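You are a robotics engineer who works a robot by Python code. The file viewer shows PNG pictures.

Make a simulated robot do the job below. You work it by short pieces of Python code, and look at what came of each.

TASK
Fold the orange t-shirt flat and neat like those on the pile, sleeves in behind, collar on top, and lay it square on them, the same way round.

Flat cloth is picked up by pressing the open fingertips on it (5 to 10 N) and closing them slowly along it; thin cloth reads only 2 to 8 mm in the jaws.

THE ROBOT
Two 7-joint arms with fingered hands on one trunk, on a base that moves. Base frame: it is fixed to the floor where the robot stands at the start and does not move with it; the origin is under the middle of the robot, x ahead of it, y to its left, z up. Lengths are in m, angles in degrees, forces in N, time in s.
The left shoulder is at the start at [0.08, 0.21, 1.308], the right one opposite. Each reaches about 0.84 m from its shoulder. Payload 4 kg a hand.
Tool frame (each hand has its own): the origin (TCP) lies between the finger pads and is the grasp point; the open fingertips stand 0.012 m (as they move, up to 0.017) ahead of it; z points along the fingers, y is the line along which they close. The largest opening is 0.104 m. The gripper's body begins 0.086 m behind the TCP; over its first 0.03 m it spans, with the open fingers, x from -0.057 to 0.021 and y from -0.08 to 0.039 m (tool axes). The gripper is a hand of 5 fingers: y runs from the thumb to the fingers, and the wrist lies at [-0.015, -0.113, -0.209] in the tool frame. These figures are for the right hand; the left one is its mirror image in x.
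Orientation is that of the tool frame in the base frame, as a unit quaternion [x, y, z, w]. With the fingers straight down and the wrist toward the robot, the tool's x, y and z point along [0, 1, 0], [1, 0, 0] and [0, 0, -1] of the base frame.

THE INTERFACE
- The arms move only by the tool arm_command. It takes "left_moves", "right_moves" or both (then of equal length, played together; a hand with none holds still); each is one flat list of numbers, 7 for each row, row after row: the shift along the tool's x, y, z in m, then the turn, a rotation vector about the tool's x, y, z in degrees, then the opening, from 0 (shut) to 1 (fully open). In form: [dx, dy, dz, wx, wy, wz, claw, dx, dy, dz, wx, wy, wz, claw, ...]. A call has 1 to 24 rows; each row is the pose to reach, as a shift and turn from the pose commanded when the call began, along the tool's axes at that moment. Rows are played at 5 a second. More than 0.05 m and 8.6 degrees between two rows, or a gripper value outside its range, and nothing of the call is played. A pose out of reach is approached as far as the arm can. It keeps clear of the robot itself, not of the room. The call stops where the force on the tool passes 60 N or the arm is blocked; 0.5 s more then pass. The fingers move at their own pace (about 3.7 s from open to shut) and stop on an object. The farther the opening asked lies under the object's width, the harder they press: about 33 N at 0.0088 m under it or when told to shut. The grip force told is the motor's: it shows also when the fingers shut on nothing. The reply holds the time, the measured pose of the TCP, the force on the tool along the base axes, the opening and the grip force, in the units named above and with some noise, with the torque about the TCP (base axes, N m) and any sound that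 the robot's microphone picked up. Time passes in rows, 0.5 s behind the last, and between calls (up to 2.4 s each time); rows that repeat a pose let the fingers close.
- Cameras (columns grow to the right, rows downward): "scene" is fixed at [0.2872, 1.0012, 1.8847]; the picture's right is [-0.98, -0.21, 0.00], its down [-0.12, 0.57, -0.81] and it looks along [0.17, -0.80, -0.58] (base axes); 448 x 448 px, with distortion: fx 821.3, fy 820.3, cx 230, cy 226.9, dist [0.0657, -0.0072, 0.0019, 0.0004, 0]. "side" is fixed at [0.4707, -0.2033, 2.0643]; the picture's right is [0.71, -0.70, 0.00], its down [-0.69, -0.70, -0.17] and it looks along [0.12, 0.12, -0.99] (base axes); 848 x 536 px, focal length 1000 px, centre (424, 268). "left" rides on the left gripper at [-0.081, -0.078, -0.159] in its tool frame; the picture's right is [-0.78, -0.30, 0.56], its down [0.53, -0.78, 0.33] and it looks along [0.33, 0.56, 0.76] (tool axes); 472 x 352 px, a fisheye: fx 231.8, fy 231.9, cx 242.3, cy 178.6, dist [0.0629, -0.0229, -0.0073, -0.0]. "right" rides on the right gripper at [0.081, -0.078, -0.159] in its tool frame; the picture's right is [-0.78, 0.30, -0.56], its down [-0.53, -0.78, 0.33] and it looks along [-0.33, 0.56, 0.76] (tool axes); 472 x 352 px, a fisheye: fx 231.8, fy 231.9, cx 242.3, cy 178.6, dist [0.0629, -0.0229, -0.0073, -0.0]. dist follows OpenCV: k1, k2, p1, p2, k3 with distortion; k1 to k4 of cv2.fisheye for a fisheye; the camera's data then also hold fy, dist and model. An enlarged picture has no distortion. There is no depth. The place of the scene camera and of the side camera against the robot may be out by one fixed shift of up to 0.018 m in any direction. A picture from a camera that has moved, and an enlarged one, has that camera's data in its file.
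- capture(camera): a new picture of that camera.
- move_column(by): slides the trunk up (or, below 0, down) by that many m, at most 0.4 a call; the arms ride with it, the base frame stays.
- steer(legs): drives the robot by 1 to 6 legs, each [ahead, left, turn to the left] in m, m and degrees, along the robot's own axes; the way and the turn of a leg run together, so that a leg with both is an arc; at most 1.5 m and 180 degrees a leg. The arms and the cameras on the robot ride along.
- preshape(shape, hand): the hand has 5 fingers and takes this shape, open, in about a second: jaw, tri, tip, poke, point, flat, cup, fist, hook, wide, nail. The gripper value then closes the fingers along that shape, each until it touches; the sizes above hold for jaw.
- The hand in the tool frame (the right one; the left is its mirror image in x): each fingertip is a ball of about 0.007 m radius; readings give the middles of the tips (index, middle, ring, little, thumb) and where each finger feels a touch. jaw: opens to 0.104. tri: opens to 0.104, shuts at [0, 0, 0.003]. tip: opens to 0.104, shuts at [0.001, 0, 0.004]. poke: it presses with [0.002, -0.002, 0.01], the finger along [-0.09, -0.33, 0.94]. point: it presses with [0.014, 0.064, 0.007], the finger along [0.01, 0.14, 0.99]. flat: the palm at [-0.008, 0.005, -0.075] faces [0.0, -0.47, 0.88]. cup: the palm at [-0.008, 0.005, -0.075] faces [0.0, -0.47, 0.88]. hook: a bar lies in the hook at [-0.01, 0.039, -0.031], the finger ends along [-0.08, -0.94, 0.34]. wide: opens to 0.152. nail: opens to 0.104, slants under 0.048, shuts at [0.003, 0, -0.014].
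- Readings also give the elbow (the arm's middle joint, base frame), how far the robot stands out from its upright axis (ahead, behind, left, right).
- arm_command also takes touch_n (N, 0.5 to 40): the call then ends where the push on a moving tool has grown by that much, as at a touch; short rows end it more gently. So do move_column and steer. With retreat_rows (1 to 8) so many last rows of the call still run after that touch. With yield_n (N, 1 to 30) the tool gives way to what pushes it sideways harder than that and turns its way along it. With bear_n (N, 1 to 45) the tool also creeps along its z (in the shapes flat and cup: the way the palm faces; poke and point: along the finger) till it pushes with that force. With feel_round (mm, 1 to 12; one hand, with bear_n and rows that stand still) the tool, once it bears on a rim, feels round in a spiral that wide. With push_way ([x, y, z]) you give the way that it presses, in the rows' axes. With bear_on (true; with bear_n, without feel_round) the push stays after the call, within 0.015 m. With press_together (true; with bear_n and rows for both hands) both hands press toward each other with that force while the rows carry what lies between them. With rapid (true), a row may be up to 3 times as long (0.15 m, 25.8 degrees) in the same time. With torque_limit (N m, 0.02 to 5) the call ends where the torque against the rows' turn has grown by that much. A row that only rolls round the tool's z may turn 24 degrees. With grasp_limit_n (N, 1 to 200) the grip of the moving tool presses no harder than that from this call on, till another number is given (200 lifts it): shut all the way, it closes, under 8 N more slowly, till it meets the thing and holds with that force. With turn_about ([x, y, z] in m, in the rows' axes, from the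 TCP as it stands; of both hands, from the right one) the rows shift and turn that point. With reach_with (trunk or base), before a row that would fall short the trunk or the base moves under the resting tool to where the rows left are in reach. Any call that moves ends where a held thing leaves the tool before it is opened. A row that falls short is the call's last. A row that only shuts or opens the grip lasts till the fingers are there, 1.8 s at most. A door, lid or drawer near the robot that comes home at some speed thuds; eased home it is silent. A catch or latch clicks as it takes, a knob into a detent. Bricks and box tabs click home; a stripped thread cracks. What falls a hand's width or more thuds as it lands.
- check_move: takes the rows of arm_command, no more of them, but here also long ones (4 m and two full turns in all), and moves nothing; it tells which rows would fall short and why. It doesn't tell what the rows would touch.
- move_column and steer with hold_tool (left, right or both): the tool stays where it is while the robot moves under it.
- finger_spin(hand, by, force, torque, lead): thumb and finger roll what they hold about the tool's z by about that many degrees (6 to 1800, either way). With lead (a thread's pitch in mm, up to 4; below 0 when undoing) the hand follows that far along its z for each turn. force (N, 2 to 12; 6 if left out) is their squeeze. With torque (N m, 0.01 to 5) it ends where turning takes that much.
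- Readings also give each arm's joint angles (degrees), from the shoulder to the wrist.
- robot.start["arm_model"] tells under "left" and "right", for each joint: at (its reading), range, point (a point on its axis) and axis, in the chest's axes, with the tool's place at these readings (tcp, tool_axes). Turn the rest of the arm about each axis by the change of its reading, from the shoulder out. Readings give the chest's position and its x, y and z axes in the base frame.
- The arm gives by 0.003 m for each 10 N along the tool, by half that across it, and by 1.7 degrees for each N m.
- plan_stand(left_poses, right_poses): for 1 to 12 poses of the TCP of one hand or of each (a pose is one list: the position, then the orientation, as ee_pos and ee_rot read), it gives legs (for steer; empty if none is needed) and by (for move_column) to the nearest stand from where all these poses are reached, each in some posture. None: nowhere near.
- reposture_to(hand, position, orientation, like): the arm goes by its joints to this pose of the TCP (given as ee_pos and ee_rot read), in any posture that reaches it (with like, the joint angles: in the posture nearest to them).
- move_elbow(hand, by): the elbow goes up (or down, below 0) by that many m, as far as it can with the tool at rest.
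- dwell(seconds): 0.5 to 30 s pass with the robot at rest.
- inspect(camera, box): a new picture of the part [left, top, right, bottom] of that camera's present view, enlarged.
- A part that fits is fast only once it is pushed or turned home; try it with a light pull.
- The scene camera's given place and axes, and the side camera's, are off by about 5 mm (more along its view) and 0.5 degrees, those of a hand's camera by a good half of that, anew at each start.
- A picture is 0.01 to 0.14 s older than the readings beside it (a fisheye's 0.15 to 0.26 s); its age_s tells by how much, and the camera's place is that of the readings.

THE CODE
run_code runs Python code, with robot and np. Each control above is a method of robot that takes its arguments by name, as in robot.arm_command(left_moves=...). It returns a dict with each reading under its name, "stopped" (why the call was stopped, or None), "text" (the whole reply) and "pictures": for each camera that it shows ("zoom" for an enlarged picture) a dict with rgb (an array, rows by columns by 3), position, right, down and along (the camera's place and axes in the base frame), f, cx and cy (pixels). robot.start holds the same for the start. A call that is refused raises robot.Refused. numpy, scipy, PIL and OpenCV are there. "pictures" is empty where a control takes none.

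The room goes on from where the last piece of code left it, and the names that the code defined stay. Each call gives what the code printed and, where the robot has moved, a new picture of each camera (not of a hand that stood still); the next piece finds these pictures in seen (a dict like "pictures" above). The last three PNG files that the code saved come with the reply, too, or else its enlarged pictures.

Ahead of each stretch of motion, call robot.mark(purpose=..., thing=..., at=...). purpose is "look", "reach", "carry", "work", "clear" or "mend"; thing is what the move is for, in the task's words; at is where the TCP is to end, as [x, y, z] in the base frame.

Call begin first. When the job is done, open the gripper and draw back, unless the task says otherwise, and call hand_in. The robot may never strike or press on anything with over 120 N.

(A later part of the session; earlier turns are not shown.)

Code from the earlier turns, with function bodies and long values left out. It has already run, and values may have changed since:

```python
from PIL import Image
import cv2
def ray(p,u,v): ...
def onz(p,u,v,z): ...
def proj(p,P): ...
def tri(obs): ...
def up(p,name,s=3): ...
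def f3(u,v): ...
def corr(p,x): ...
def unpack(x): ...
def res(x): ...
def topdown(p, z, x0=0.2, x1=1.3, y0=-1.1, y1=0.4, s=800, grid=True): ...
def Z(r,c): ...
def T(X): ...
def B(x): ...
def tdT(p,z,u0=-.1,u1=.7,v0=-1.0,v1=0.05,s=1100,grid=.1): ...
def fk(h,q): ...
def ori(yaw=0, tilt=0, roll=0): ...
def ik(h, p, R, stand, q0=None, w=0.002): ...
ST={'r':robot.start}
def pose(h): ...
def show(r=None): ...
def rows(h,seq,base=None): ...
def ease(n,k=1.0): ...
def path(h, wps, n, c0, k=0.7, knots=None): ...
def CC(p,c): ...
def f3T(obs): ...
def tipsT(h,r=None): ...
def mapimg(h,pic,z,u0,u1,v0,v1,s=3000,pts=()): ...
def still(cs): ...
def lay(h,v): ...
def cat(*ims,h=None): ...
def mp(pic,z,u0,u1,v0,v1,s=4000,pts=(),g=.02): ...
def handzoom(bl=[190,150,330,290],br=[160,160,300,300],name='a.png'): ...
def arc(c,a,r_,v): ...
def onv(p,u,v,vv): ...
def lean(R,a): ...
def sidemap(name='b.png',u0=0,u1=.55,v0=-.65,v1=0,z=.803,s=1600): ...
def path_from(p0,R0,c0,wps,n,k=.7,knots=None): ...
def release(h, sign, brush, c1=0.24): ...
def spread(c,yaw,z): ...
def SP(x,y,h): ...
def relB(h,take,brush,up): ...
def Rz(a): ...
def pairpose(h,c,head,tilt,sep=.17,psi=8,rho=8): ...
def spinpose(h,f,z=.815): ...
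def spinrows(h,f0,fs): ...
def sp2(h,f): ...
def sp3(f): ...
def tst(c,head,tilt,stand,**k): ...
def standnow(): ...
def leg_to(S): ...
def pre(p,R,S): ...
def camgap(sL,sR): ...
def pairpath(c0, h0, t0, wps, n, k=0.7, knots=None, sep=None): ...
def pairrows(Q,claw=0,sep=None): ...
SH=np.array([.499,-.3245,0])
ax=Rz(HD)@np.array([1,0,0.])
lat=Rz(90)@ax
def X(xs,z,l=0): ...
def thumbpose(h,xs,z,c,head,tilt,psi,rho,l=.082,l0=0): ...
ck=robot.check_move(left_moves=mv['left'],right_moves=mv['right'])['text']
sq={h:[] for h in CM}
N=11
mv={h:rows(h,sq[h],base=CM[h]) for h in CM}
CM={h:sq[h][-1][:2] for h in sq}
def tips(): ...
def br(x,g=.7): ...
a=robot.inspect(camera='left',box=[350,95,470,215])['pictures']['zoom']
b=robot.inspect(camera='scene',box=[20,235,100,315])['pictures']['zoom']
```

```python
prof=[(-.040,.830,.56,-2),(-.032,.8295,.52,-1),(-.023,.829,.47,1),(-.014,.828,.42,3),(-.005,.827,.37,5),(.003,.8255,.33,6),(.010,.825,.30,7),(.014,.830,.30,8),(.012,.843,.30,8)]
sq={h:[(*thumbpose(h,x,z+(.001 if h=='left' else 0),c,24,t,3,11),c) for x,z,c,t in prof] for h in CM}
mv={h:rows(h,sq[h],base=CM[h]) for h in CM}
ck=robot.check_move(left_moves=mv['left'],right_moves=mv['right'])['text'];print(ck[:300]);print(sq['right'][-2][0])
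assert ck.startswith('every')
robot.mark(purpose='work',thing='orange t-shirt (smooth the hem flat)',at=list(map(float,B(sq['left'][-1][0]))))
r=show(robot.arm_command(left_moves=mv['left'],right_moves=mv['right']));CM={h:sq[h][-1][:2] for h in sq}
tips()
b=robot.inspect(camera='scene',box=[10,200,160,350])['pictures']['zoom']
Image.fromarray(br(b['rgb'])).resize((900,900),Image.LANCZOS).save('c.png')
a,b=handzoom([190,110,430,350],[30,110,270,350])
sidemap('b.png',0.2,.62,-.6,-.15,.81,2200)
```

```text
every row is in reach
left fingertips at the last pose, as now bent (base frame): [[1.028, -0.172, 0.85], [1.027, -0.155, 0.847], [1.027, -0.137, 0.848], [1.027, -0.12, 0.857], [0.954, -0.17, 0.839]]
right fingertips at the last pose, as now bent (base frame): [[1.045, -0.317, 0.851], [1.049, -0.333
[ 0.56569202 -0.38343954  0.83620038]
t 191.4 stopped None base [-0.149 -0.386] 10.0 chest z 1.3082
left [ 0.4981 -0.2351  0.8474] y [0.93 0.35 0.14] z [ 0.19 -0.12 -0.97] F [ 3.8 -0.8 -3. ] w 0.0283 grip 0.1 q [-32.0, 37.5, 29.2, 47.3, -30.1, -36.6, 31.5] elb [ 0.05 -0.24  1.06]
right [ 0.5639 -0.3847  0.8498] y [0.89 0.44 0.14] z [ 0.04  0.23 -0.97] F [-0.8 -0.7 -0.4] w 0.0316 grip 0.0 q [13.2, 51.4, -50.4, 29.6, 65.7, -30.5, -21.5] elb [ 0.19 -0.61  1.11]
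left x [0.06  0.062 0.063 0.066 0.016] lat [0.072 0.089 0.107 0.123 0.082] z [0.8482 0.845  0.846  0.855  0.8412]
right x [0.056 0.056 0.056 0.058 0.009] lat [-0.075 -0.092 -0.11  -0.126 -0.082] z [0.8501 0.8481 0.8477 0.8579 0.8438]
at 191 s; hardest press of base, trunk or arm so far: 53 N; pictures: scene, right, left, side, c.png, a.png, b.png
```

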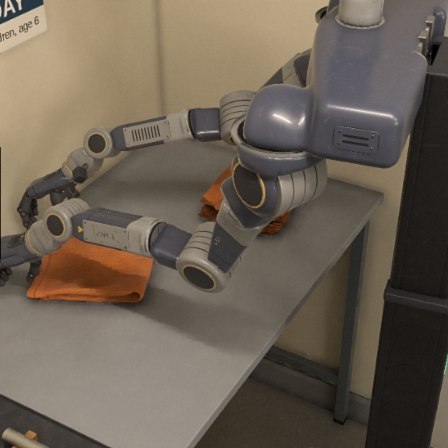

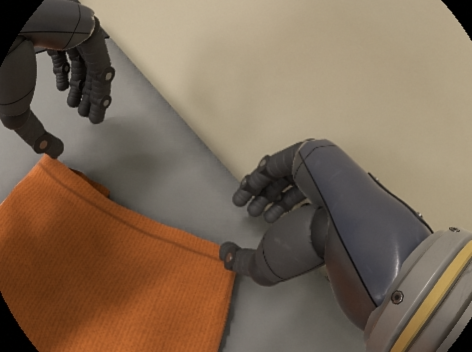

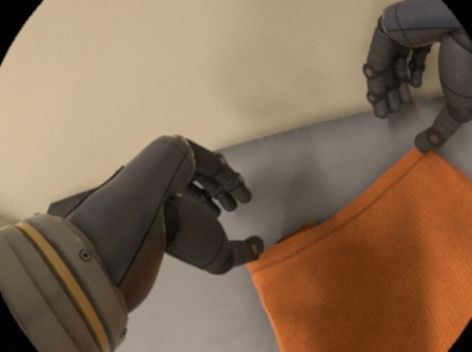

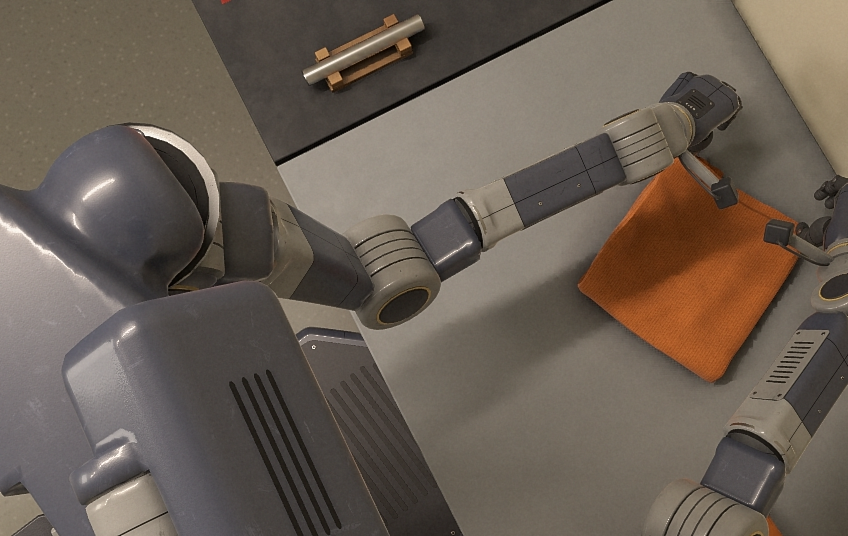

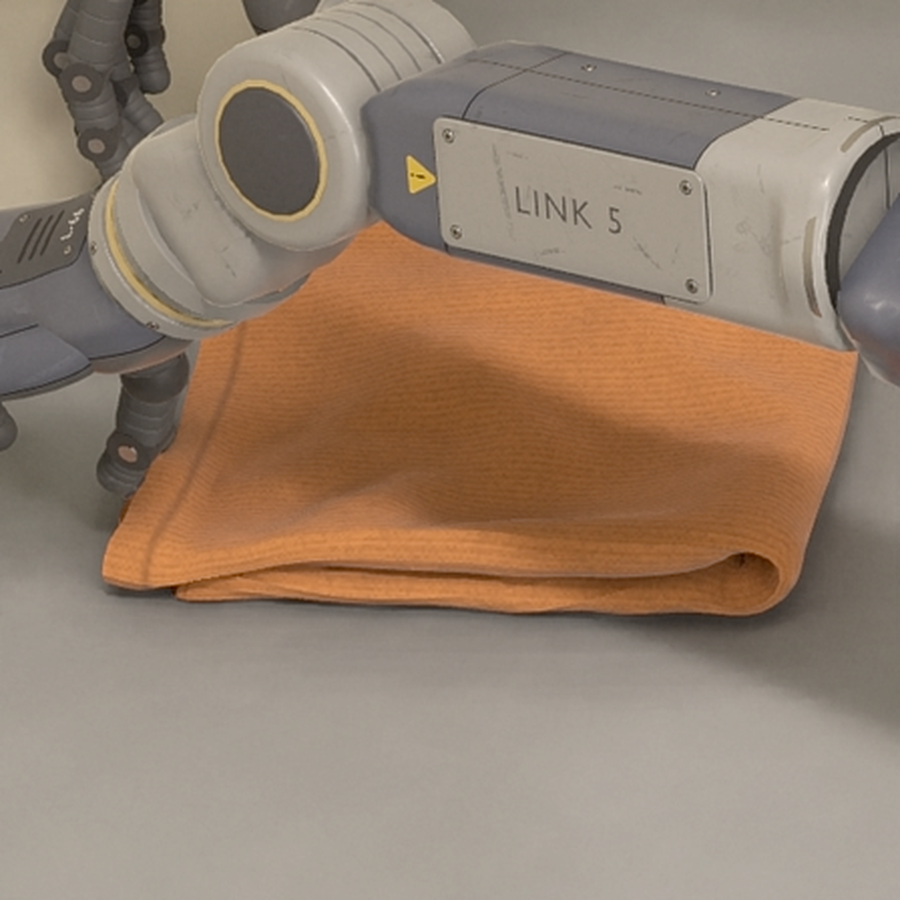

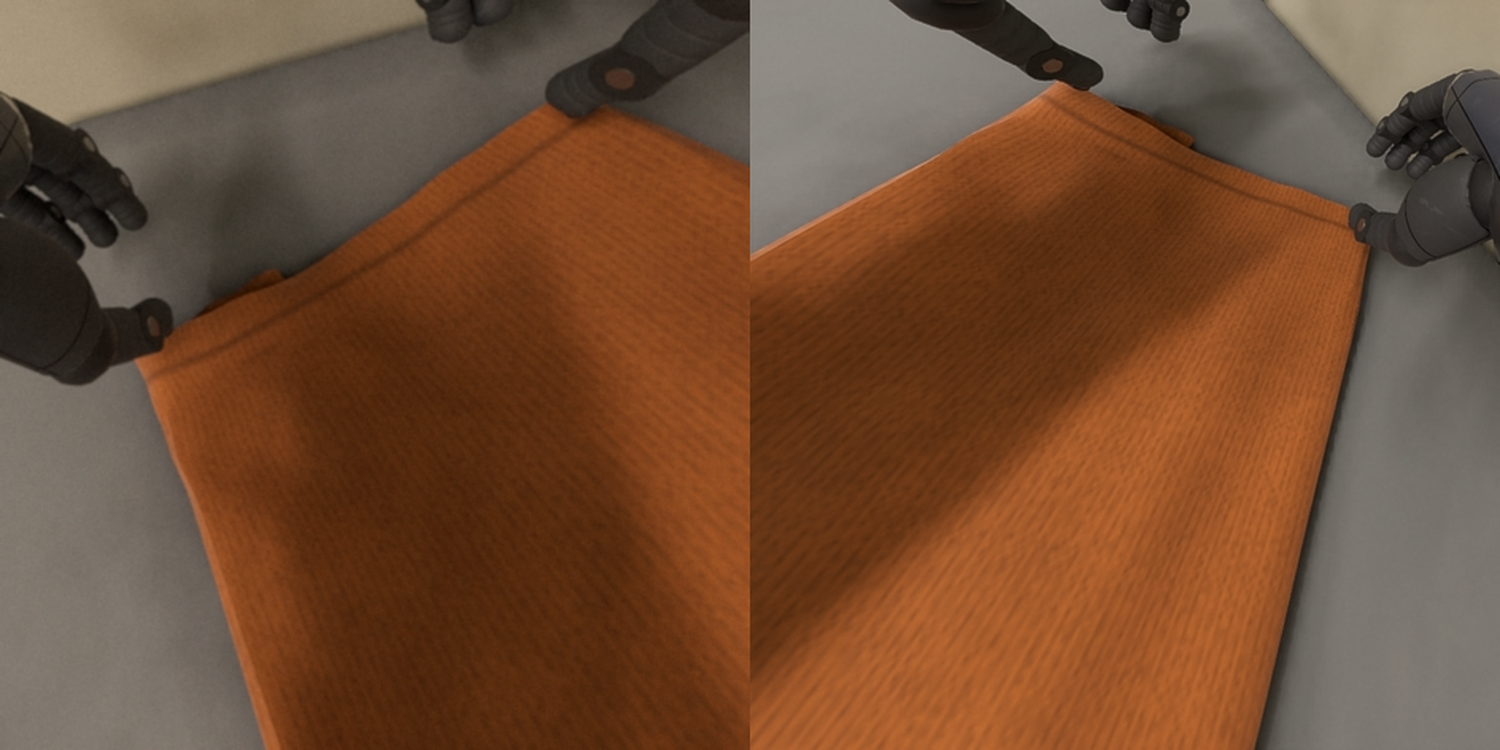

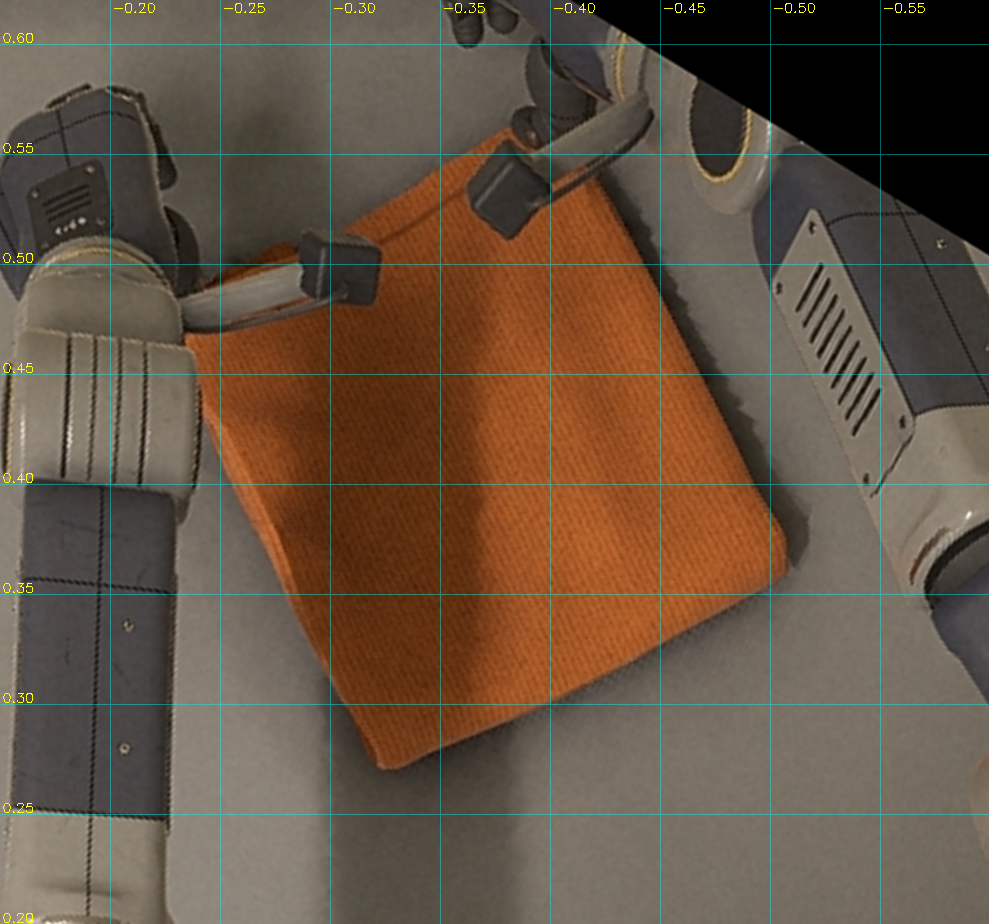

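```python
prof=[(.004,.846,.35,7),(-.008,.843,.40,6),(-.018,.835,.45,4),(-.023,.825,.50,3),(-.024,.819,.55,2),(-.027,.818,.58,2),(-.032,.818,.58,2),(-.038,.818,.58,2),(-.043,.818,.58,2),(-.046,.818,.58,2)]
sq={h:[(*thumbpose(h,x-(.002 if h=='left' else 0),z+(.0015 if h=='left' else .001),c,24,t,3,11),c) for x,z,c,t in prof] for h in CM}
mv={h:rows(h,sq[h],base=CM[h]) for h in CM}
ck=robot.check_move(left_moves=mv['left'],right_moves=mv['right'])['text'];print(ck[:30])
assert ck.startswith('every')
robot.mark(purpose='work',thing='orange t-shirt (draw the hem back level with the shoulders)',at=list(map(float,B(sq['left'][-1][0]))))
r=show(robot.arm_command(left_moves=mv['left'],right_moves=mv['right']));CM={h:sq[h][-1][:2] for h in sq}
tips()
def look3():
    b=robot.inspect(camera='scene',box=[10,200,160,350])['pictures']['zoom']
    Image.fromarray(br(b['rgb'])).resize((900,900),Image.LANCZOS).save('c.png')
    a,b=handzoom([190,90,430,330],[30,90,270,330])
    sidemap('b.png',0.2,.62,-.6,-.15,.81,2200)
    return a,b
a,b=look3()
```

```text
every row is in reach
left fin
t 193.9 stopped None base [-0.149 -0.386] 10.0 chest z 1.3084
left [ 0.4577 -0.2559  0.8207] y [0.93 0.36 0.03] z [ 0.1  -0.16 -0.98] F [ 4.1 -0.7 -0.1] w 0.0592 grip 0.1 q [-36.6, 33.7, 32.0, 51.1, -26.6, -41.3, 31.2] elb [ 0.02 -0.24  1.05]
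right [ 0.5253 -0.4032  0.8233] y [0.89 0.45 0.04] z [-0.05  0.18 -0.98] F [ 0.4  0.2 -0.7] w 0.0606 grip 0.1 q [18.0, 47.0, -53.6, 36.5, 57.8, -35.6, -13.6] elb [ 0.17 -0.63  1.1 ]
left x [ 0.028  0.03   0.031  0.035 -0.046] lat [0.07  0.086 0.105 0.12  0.083] z [0.8188 0.8166 0.8165 0.8264 0.8167]
right x [ 0.026  0.028  0.027  0.031 -0.049] lat [-0.075 -0.092 -0.109 -0.125 -0.083] z [0.8216 0.819  0.8194 0.8289 0.8191]
at 194 s; hardest press of base, trunk or arm so far: 53 N; pictures: scene, right, left, side, c.png, a.png, b.png
```

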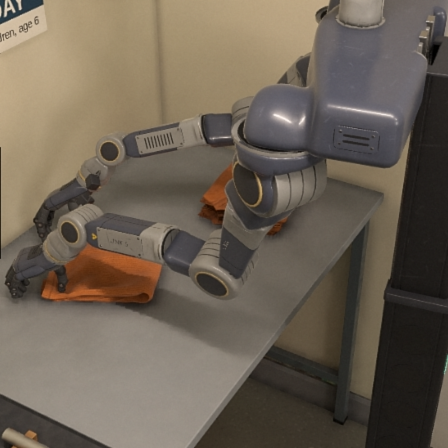

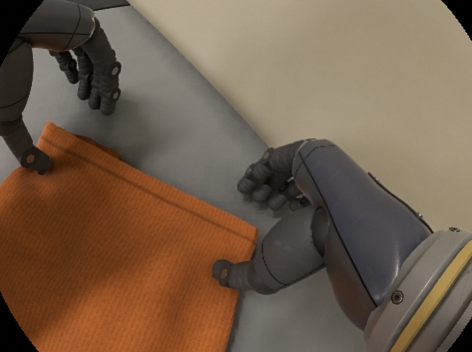

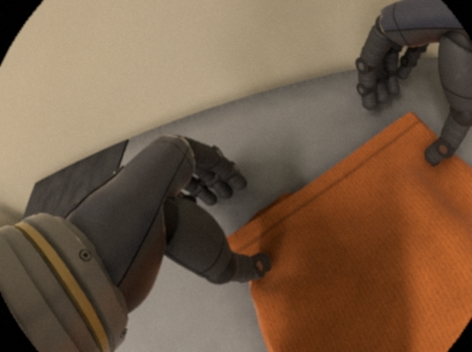

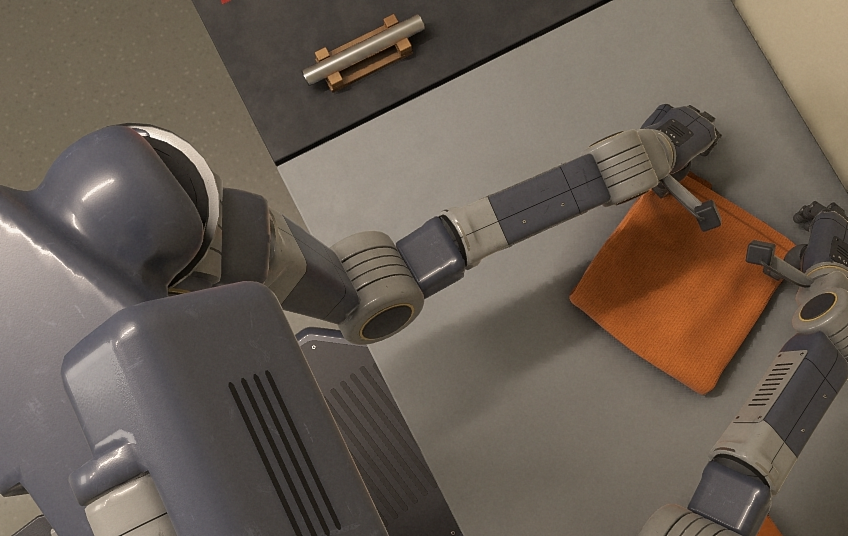

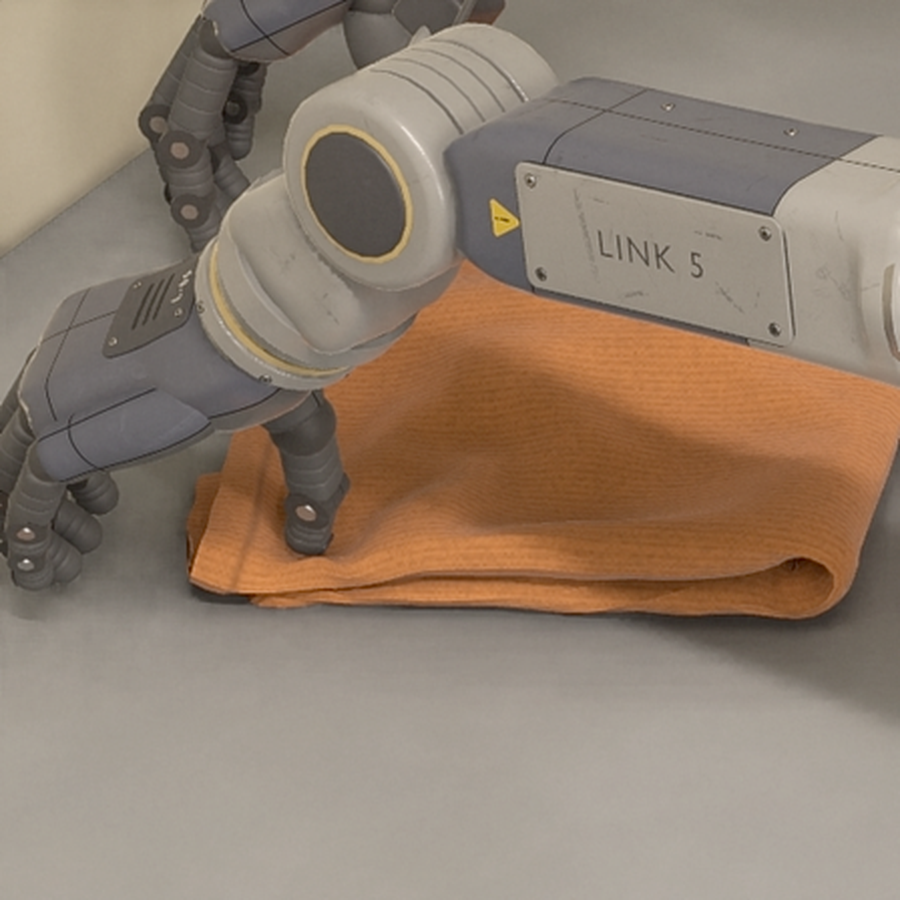

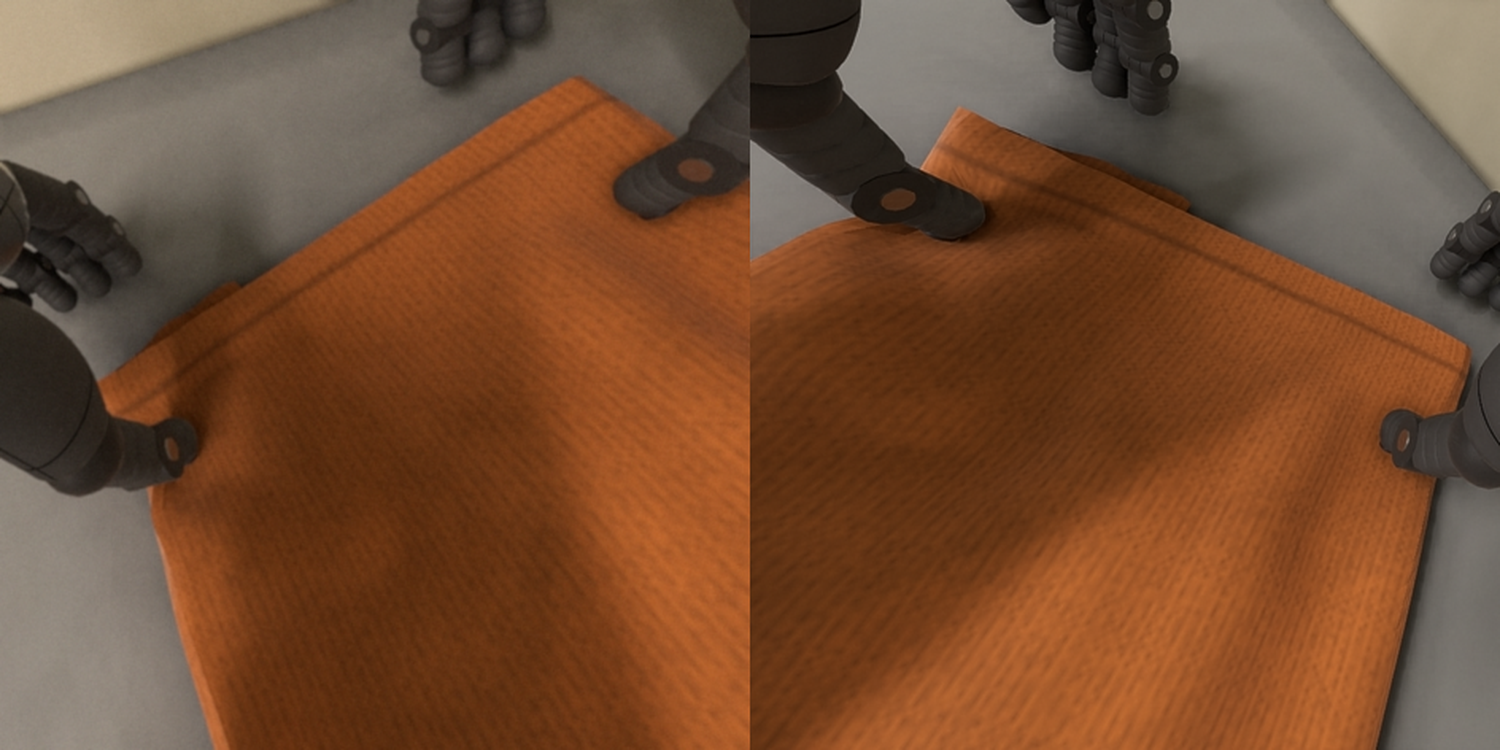

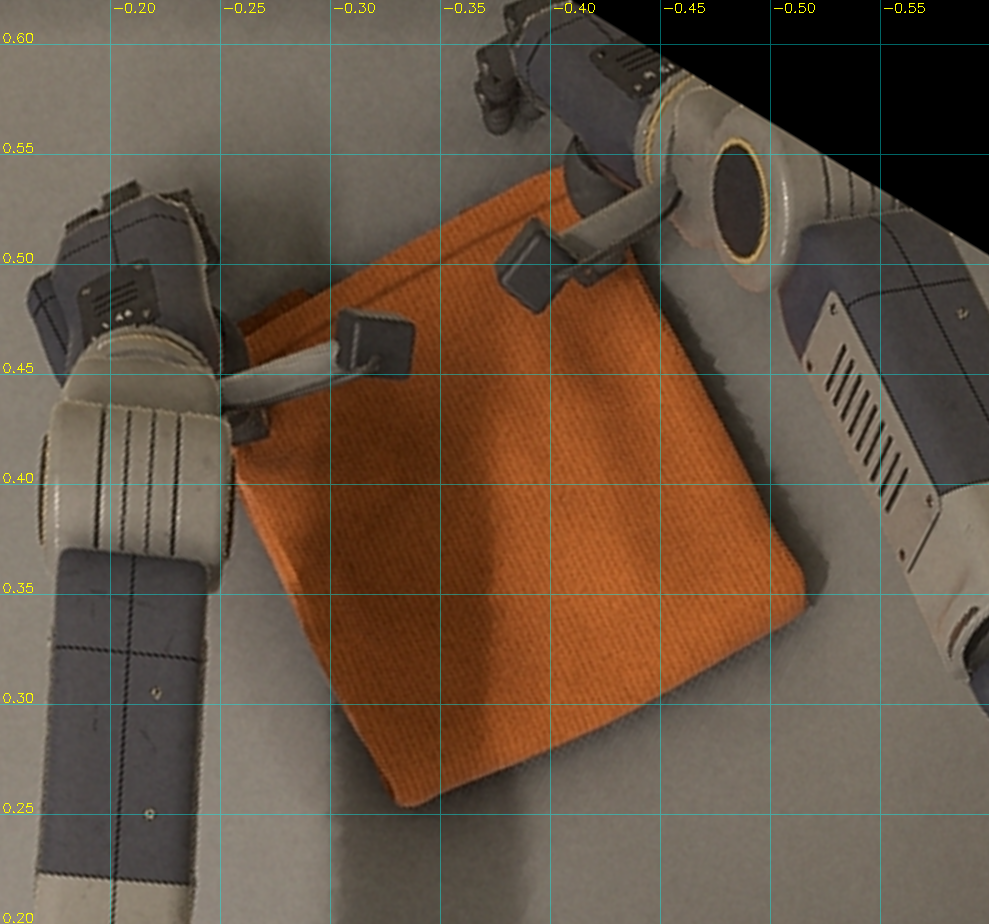

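```python
def axmap(pic,z,x0,x1,l0,l1,s=3500,pts=(),g=.02,O=None,A=None):
    O=SH if O is None else O;A=ax if A is None else A;L=Rz(90)@A
    xs=x1-np.arange(int((x1-x0)*s))/s;ls=l1-np.arange(int((l1-l0)*s))/s
    P=O[None,None]+xs[:,None,None]*A+ls[None,:,None]*L;P[...,2]=z
    uv=proj(pic,B(P.reshape(-1,3))) if True else None
    uv=np.asarray(uv);uv=uv.T if uv.shape[0]==2 else uv
    im=cv2.remap(pic['rgb'],uv[:,0].reshape(P.shape[:2]).astype(np.float32),uv[:,1].reshape(P.shape[:2]).astype(np.float32),cv2.INTER_CUBIC)
    im=np.ascontiguousarray(im)
    for x in np.arange(np.ceil(x0/g)*g,x1,g):
        y=int((x1-x)*s);cv2.line(im,(0,y),(im.shape[1],y),(0,160,160),1);cv2.putText(im,'%.2f'%x,(2,y-2),0,.45,(255,255,0),1)
    for l in np.arange(np.ceil(l0/g)*g,l1,g):
        y=int((l1-l)*s);cv2.line(im,(y,0),(y,im.shape[0]),(0,160,160),1);cv2.putText(im,'%.2f'%l,(y+2,12),0,.45,(255,255,0),1)
    for t in pts: cv2.circle(im,(int((l1-(t-O)@L)*s),int((x1-(t-O)@A)*s)),int(.007*s),(0,255,0),1)
    return im
```

```text
at 194 s; hardest press of base, trunk or arm so far: 53 N; pictures: none, as the robot has not moved
```

```python
def handmaps(z=.812,x0=-.09,x1=.05,name='a.png',O=None,A=None,bl=[150,60,450,352],brr=[10,60,310,352]):
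    a=robot.inspect(camera='left',box=bl)['pictures']['zoom'];b=robot.inspect(camera='right',box=brr)['pictures']['zoom']
    pts=[t for h in('left','right') for t in tipsT(h)]
    Image.fromarray(br(np.vstack([axmap(p,z,x0,x1,-.135,.135,4000,pts,O=O,A=A) for p in(a,b)]),.8)).save(name)
    return a,b
a,b=handmaps()
```

```text
at 194 s; hardest press of base, trunk or arm so far: 53 N; pictures: a.png
```

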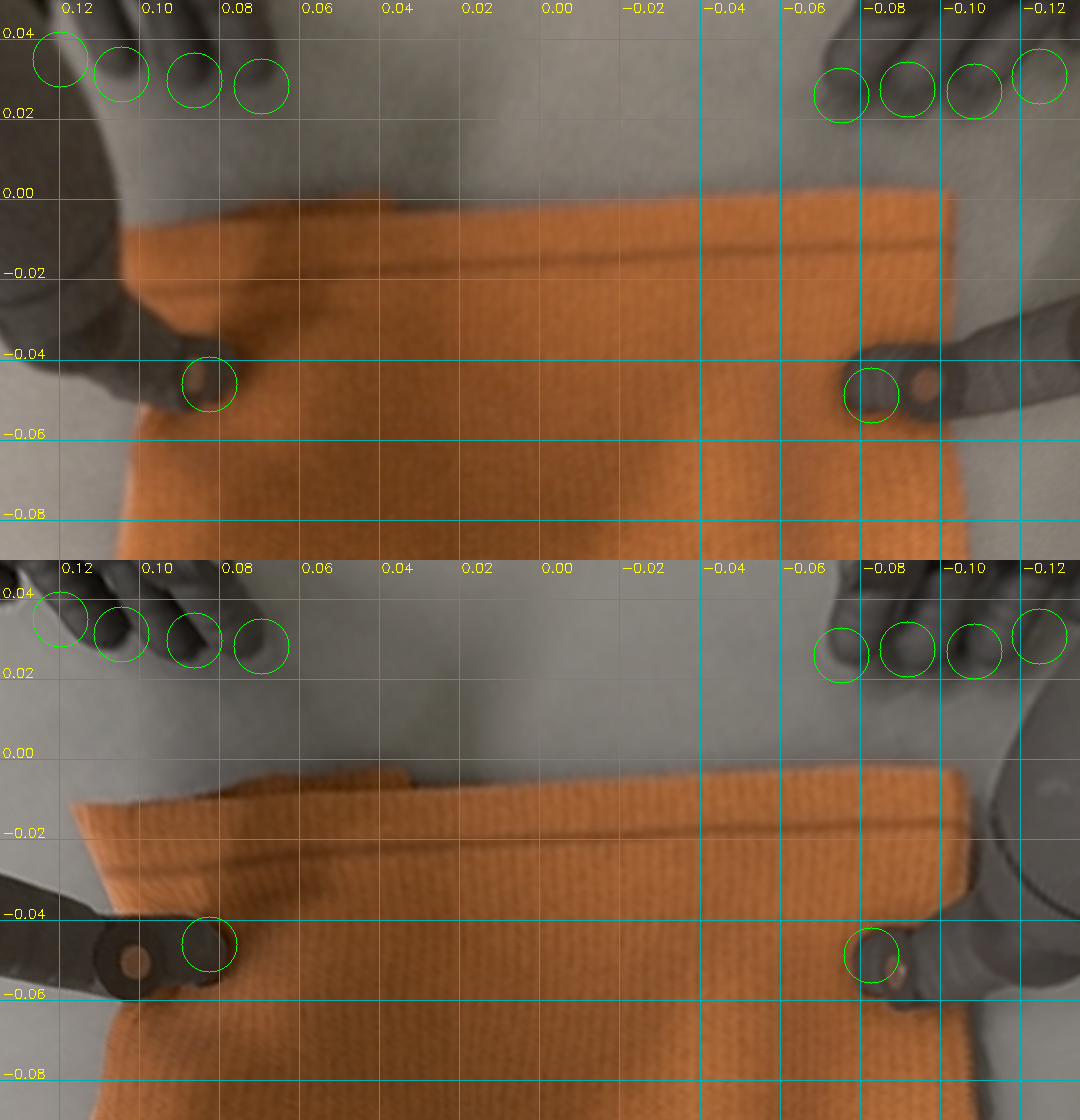

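```python
cs=[.58,.53,.48,.43,.38,.33,.28,.23,.18,.13,.08,.03,0,0]
ts=[2,2.5,3,3.5,4,5,6,7.5,9,11,13,15,15,15]
dz=[0,0,0,0,0,0,0,0,.0005,.0015,.003,.004,.004,.004]
sq={h:[(*thumbpose(h,-.048 if h=='left' else -.046,(.8168 if h=='left' else .816)+d,c,24,t,3,11),c) for c,t,d in zip(cs,ts,dz)] for h in CM}
print(camgap(sq['left'],sq['right']).min())
mv={h:rows(h,sq[h],base=CM[h]) for h in CM}
robot.mark(purpose='mend',thing='hem of the orange t-shirt (lay it 0.02 shorter)',at=list(map(float,B(sq['left'][-1][0]))))
r=show(robot.arm_command(left_moves=mv['left'],right_moves=mv['right']));CM={h:sq[h][-1][:2] for h in sq}
tips()
a,b=look3()
```

```text
0.071
t 196.9 stopped stopped in row 14 (right hand): the held thing left the tool; the commanded pose is now the measured one base [-0.149 -0.387] 10.0 chest z 1.3084
left [ 0.4296 -0.2672  0.8229] y [0.9  0.34 0.25] z [ 0.3  -0.07 -0.95] F [ 3.6  0.8 -2. ] w 0.0065 grip 32.5 q [-46.9, 21.8, 31.3, 61.3, -41.5, -33.1, 50.8] elb [-0.04 -0.23  1.02]
right [ 0.4966 -0.4169  0.825 ] y [0.86 0.43 0.26] z [ 0.15  0.28 -0.95] F [ 0.2  0.5 -1.4] w 0.0008 grip 0.1 q [32.3, 33.5, -57.0, 53.6, 56.9, -26.2, -22.6] elb [ 0.1  -0.65  1.05]
left x [-0.028 -0.026 -0.028 -0.028 -0.04 ] lat [0.075 0.089 0.109 0.126 0.082] z [0.8227 0.821  0.8188 0.8296 0.8236]
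right x [-0.032 -0.034 -0.036 -0.036 -0.041] lat [-0.075 -0.093 -0.109 -0.127 -0.082] z [0.8244 0.8221 0.8203 0.8307 0.8263]
at 198 s; hardest press of base, trunk or arm so far: 53 N; pictures: scene, right, left, side, c.png, a.png, b.png
```

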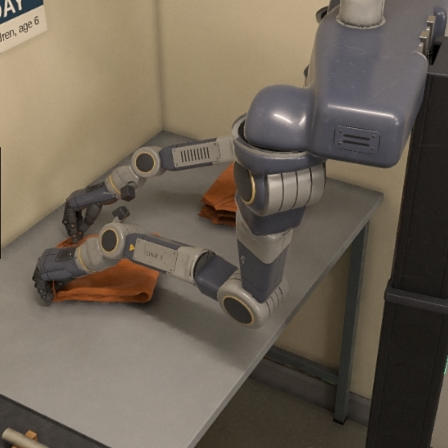

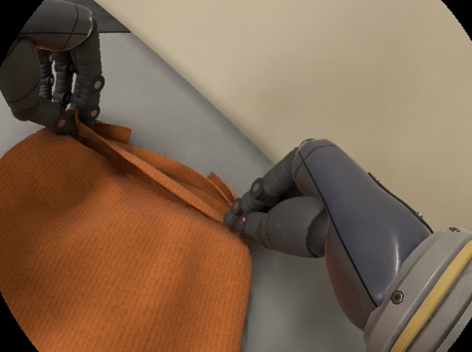

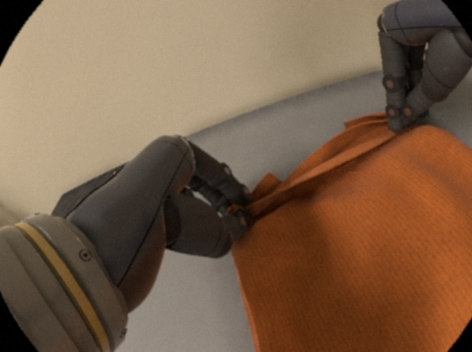

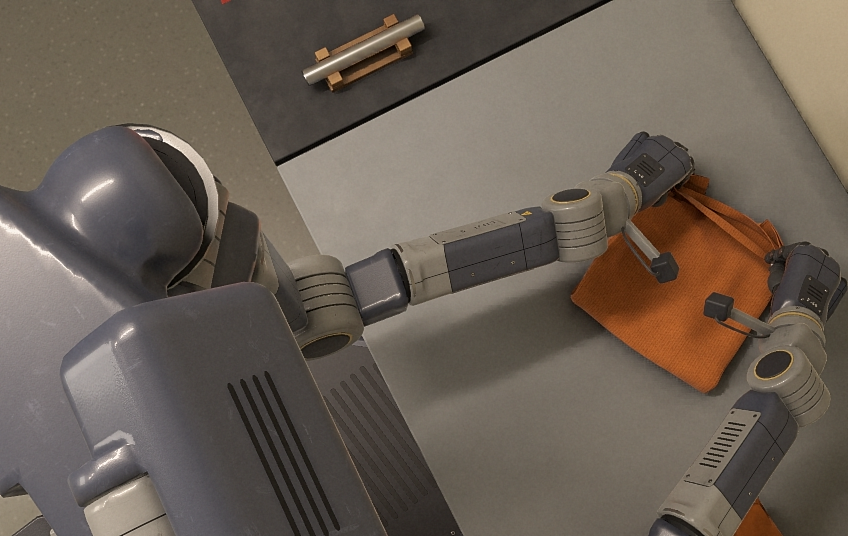

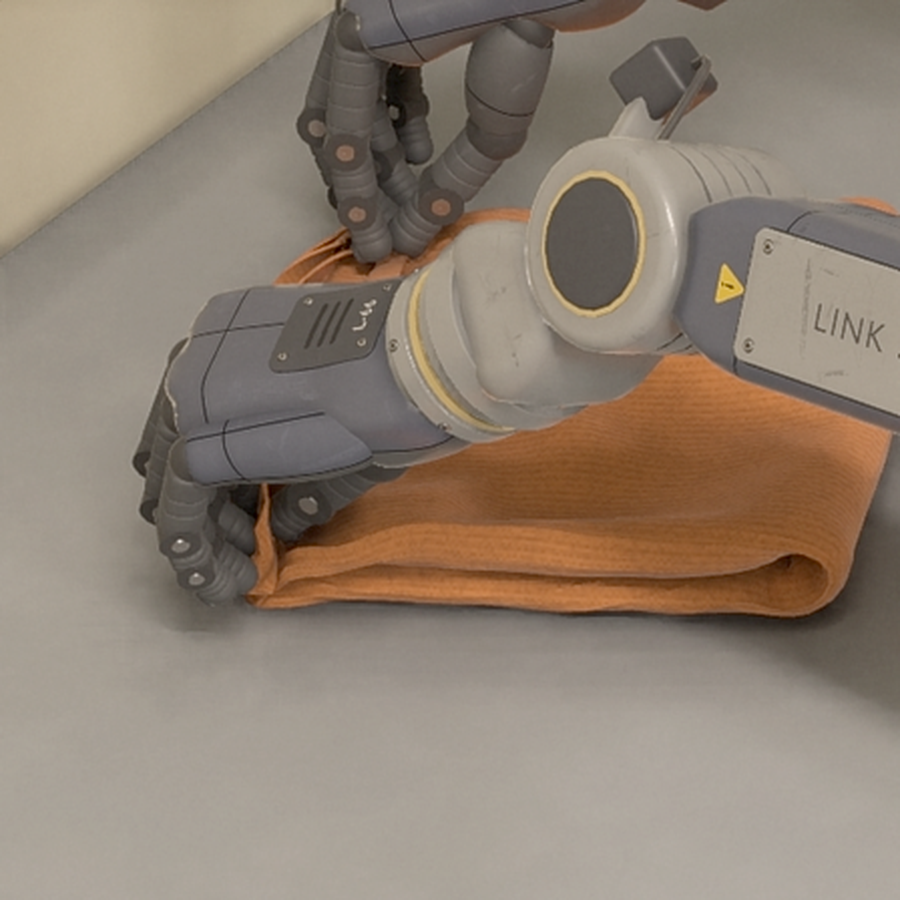

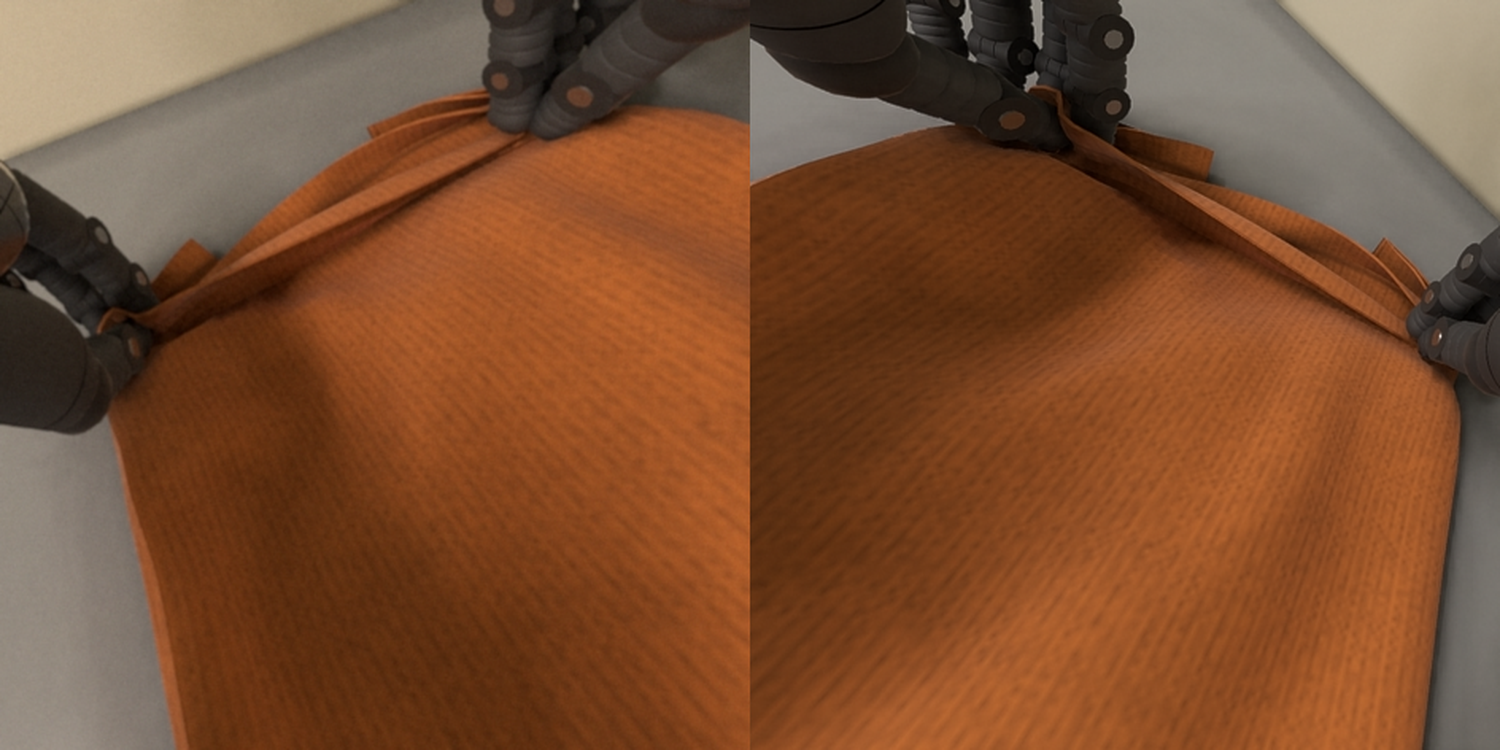

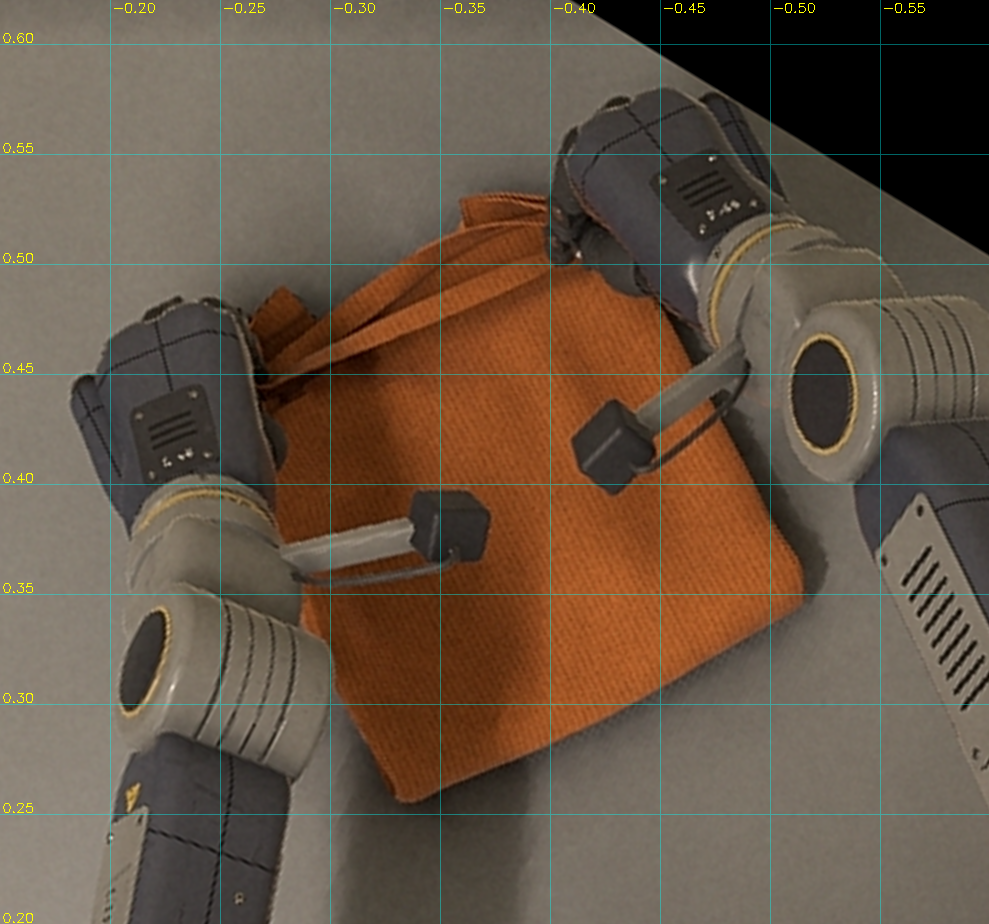

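```python
def corners(bl1=[190,160,310,280],br1=[20,70,140,190],bl2=[330,70,450,190],br2=[170,160,290,280],bs=[25,220,115,310]):
    a=robot.inspect(camera='left',box=bl1)['pictures']['zoom'];b=robot.inspect(camera='right',box=br1)['pictures']['zoom']
    Image.fromarray(br(cat(a['rgb'],b['rgb']))).resize((1600,800),Image.LANCZOS).save('a.png')
    a=robot.inspect(camera='left',box=bl2)['pictures']['zoom'];b=robot.inspect(camera='right',box=br2)['pictures']['zoom']
    Image.fromarray(br(cat(a['rgb'],b['rgb']))).resize((1600,800),Image.LANCZOS).save('b.png')
    b=robot.inspect(camera='scene',box=bs)['pictures']['zoom']
    Image.fromarray(br(b['rgb'])).resize((900,900),Image.LANCZOS).save('c.png')
corners();print(ST['r']['text'][:1500])
```

```text
time: 196.9
left_ee_pos: [0.9157, -0.178, 0.8229]
left_ee_rot: [0.683, 0.714, 0.035, 0.15]
left_wrist_force: [3.7, -0.3, -2.0]
left_ft_torque: [0.16, 0.36, -0.12]
left_gripper_width: 0.0065
left_finger_force: 32.5
left_shape: jaw
left_fingertips: [[-0.0048, 0.0099, 0.0037], [0.0091, 0.0105, 0.0032], [0.0285, 0.0061, 0.001], [0.0431, 0.0081, -0.0124], [0.0001, -0.0014, -0.0011]]
left_joint angles: [-46.9, 21.8, 31.3, 61.3, -41.5, -33.1, 50.8]
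left_elbow: [0.479, -0.007, 1.023]
right_ee_pos: [0.936, -0.3408, 0.825]
right_ee_rot: [0.628, 0.762, 0.157, 0.015]
right_wrist_force: [0.3, 0.4, -1.4]
right_ft_torque: [0.15, 0.11, -0.07]
right_gripper_width: 0.0008
right_finger_force: 0.1
right_shape: jaw
right_fingertips: [[0.0067, 0.0096, 0.0045], [-0.0111, 0.007, 0.0029], [-0.0278, 0.0042, 0.001], [-0.0437, 0.0066, -0.0122], [0.0004, 0.0012, -0.001]]
right_joint angles: [32.3, 33.5, -57.0, 53.6, 56.9, -26.2, -22.6]
right_elbow: [0.49, -0.453, 1.052]
left joints allow a turn about the tool's z of: [20.0, -90.0]
right joints allow a turn about the tool's z of: [0.0, 0.0]
trunk travel left (down, up): [-0.683, 0.157]
robot x, y, heading: [0.3276, -0.123, -7.0]
stands out: [0.68, 0.27, 0.3, 0.38]
chest position: [0.3297, -0.1238, 1.3084]
chest axes: [[0.9923, -0.124, -0.0026], [0.1241, 0.9923, 0.0008], [0.0025, -0.0011, 1.0]]
hardest press of base, trunk or arm so far: 53 N
stops so far: 1
stopped in row 14 (right hand): the held thing left the tool; the commanded pose is now the measure
at 198 s; hardest press of base, trunk or arm so far: 53 N; pictures: a.png, b.png, c.png
```

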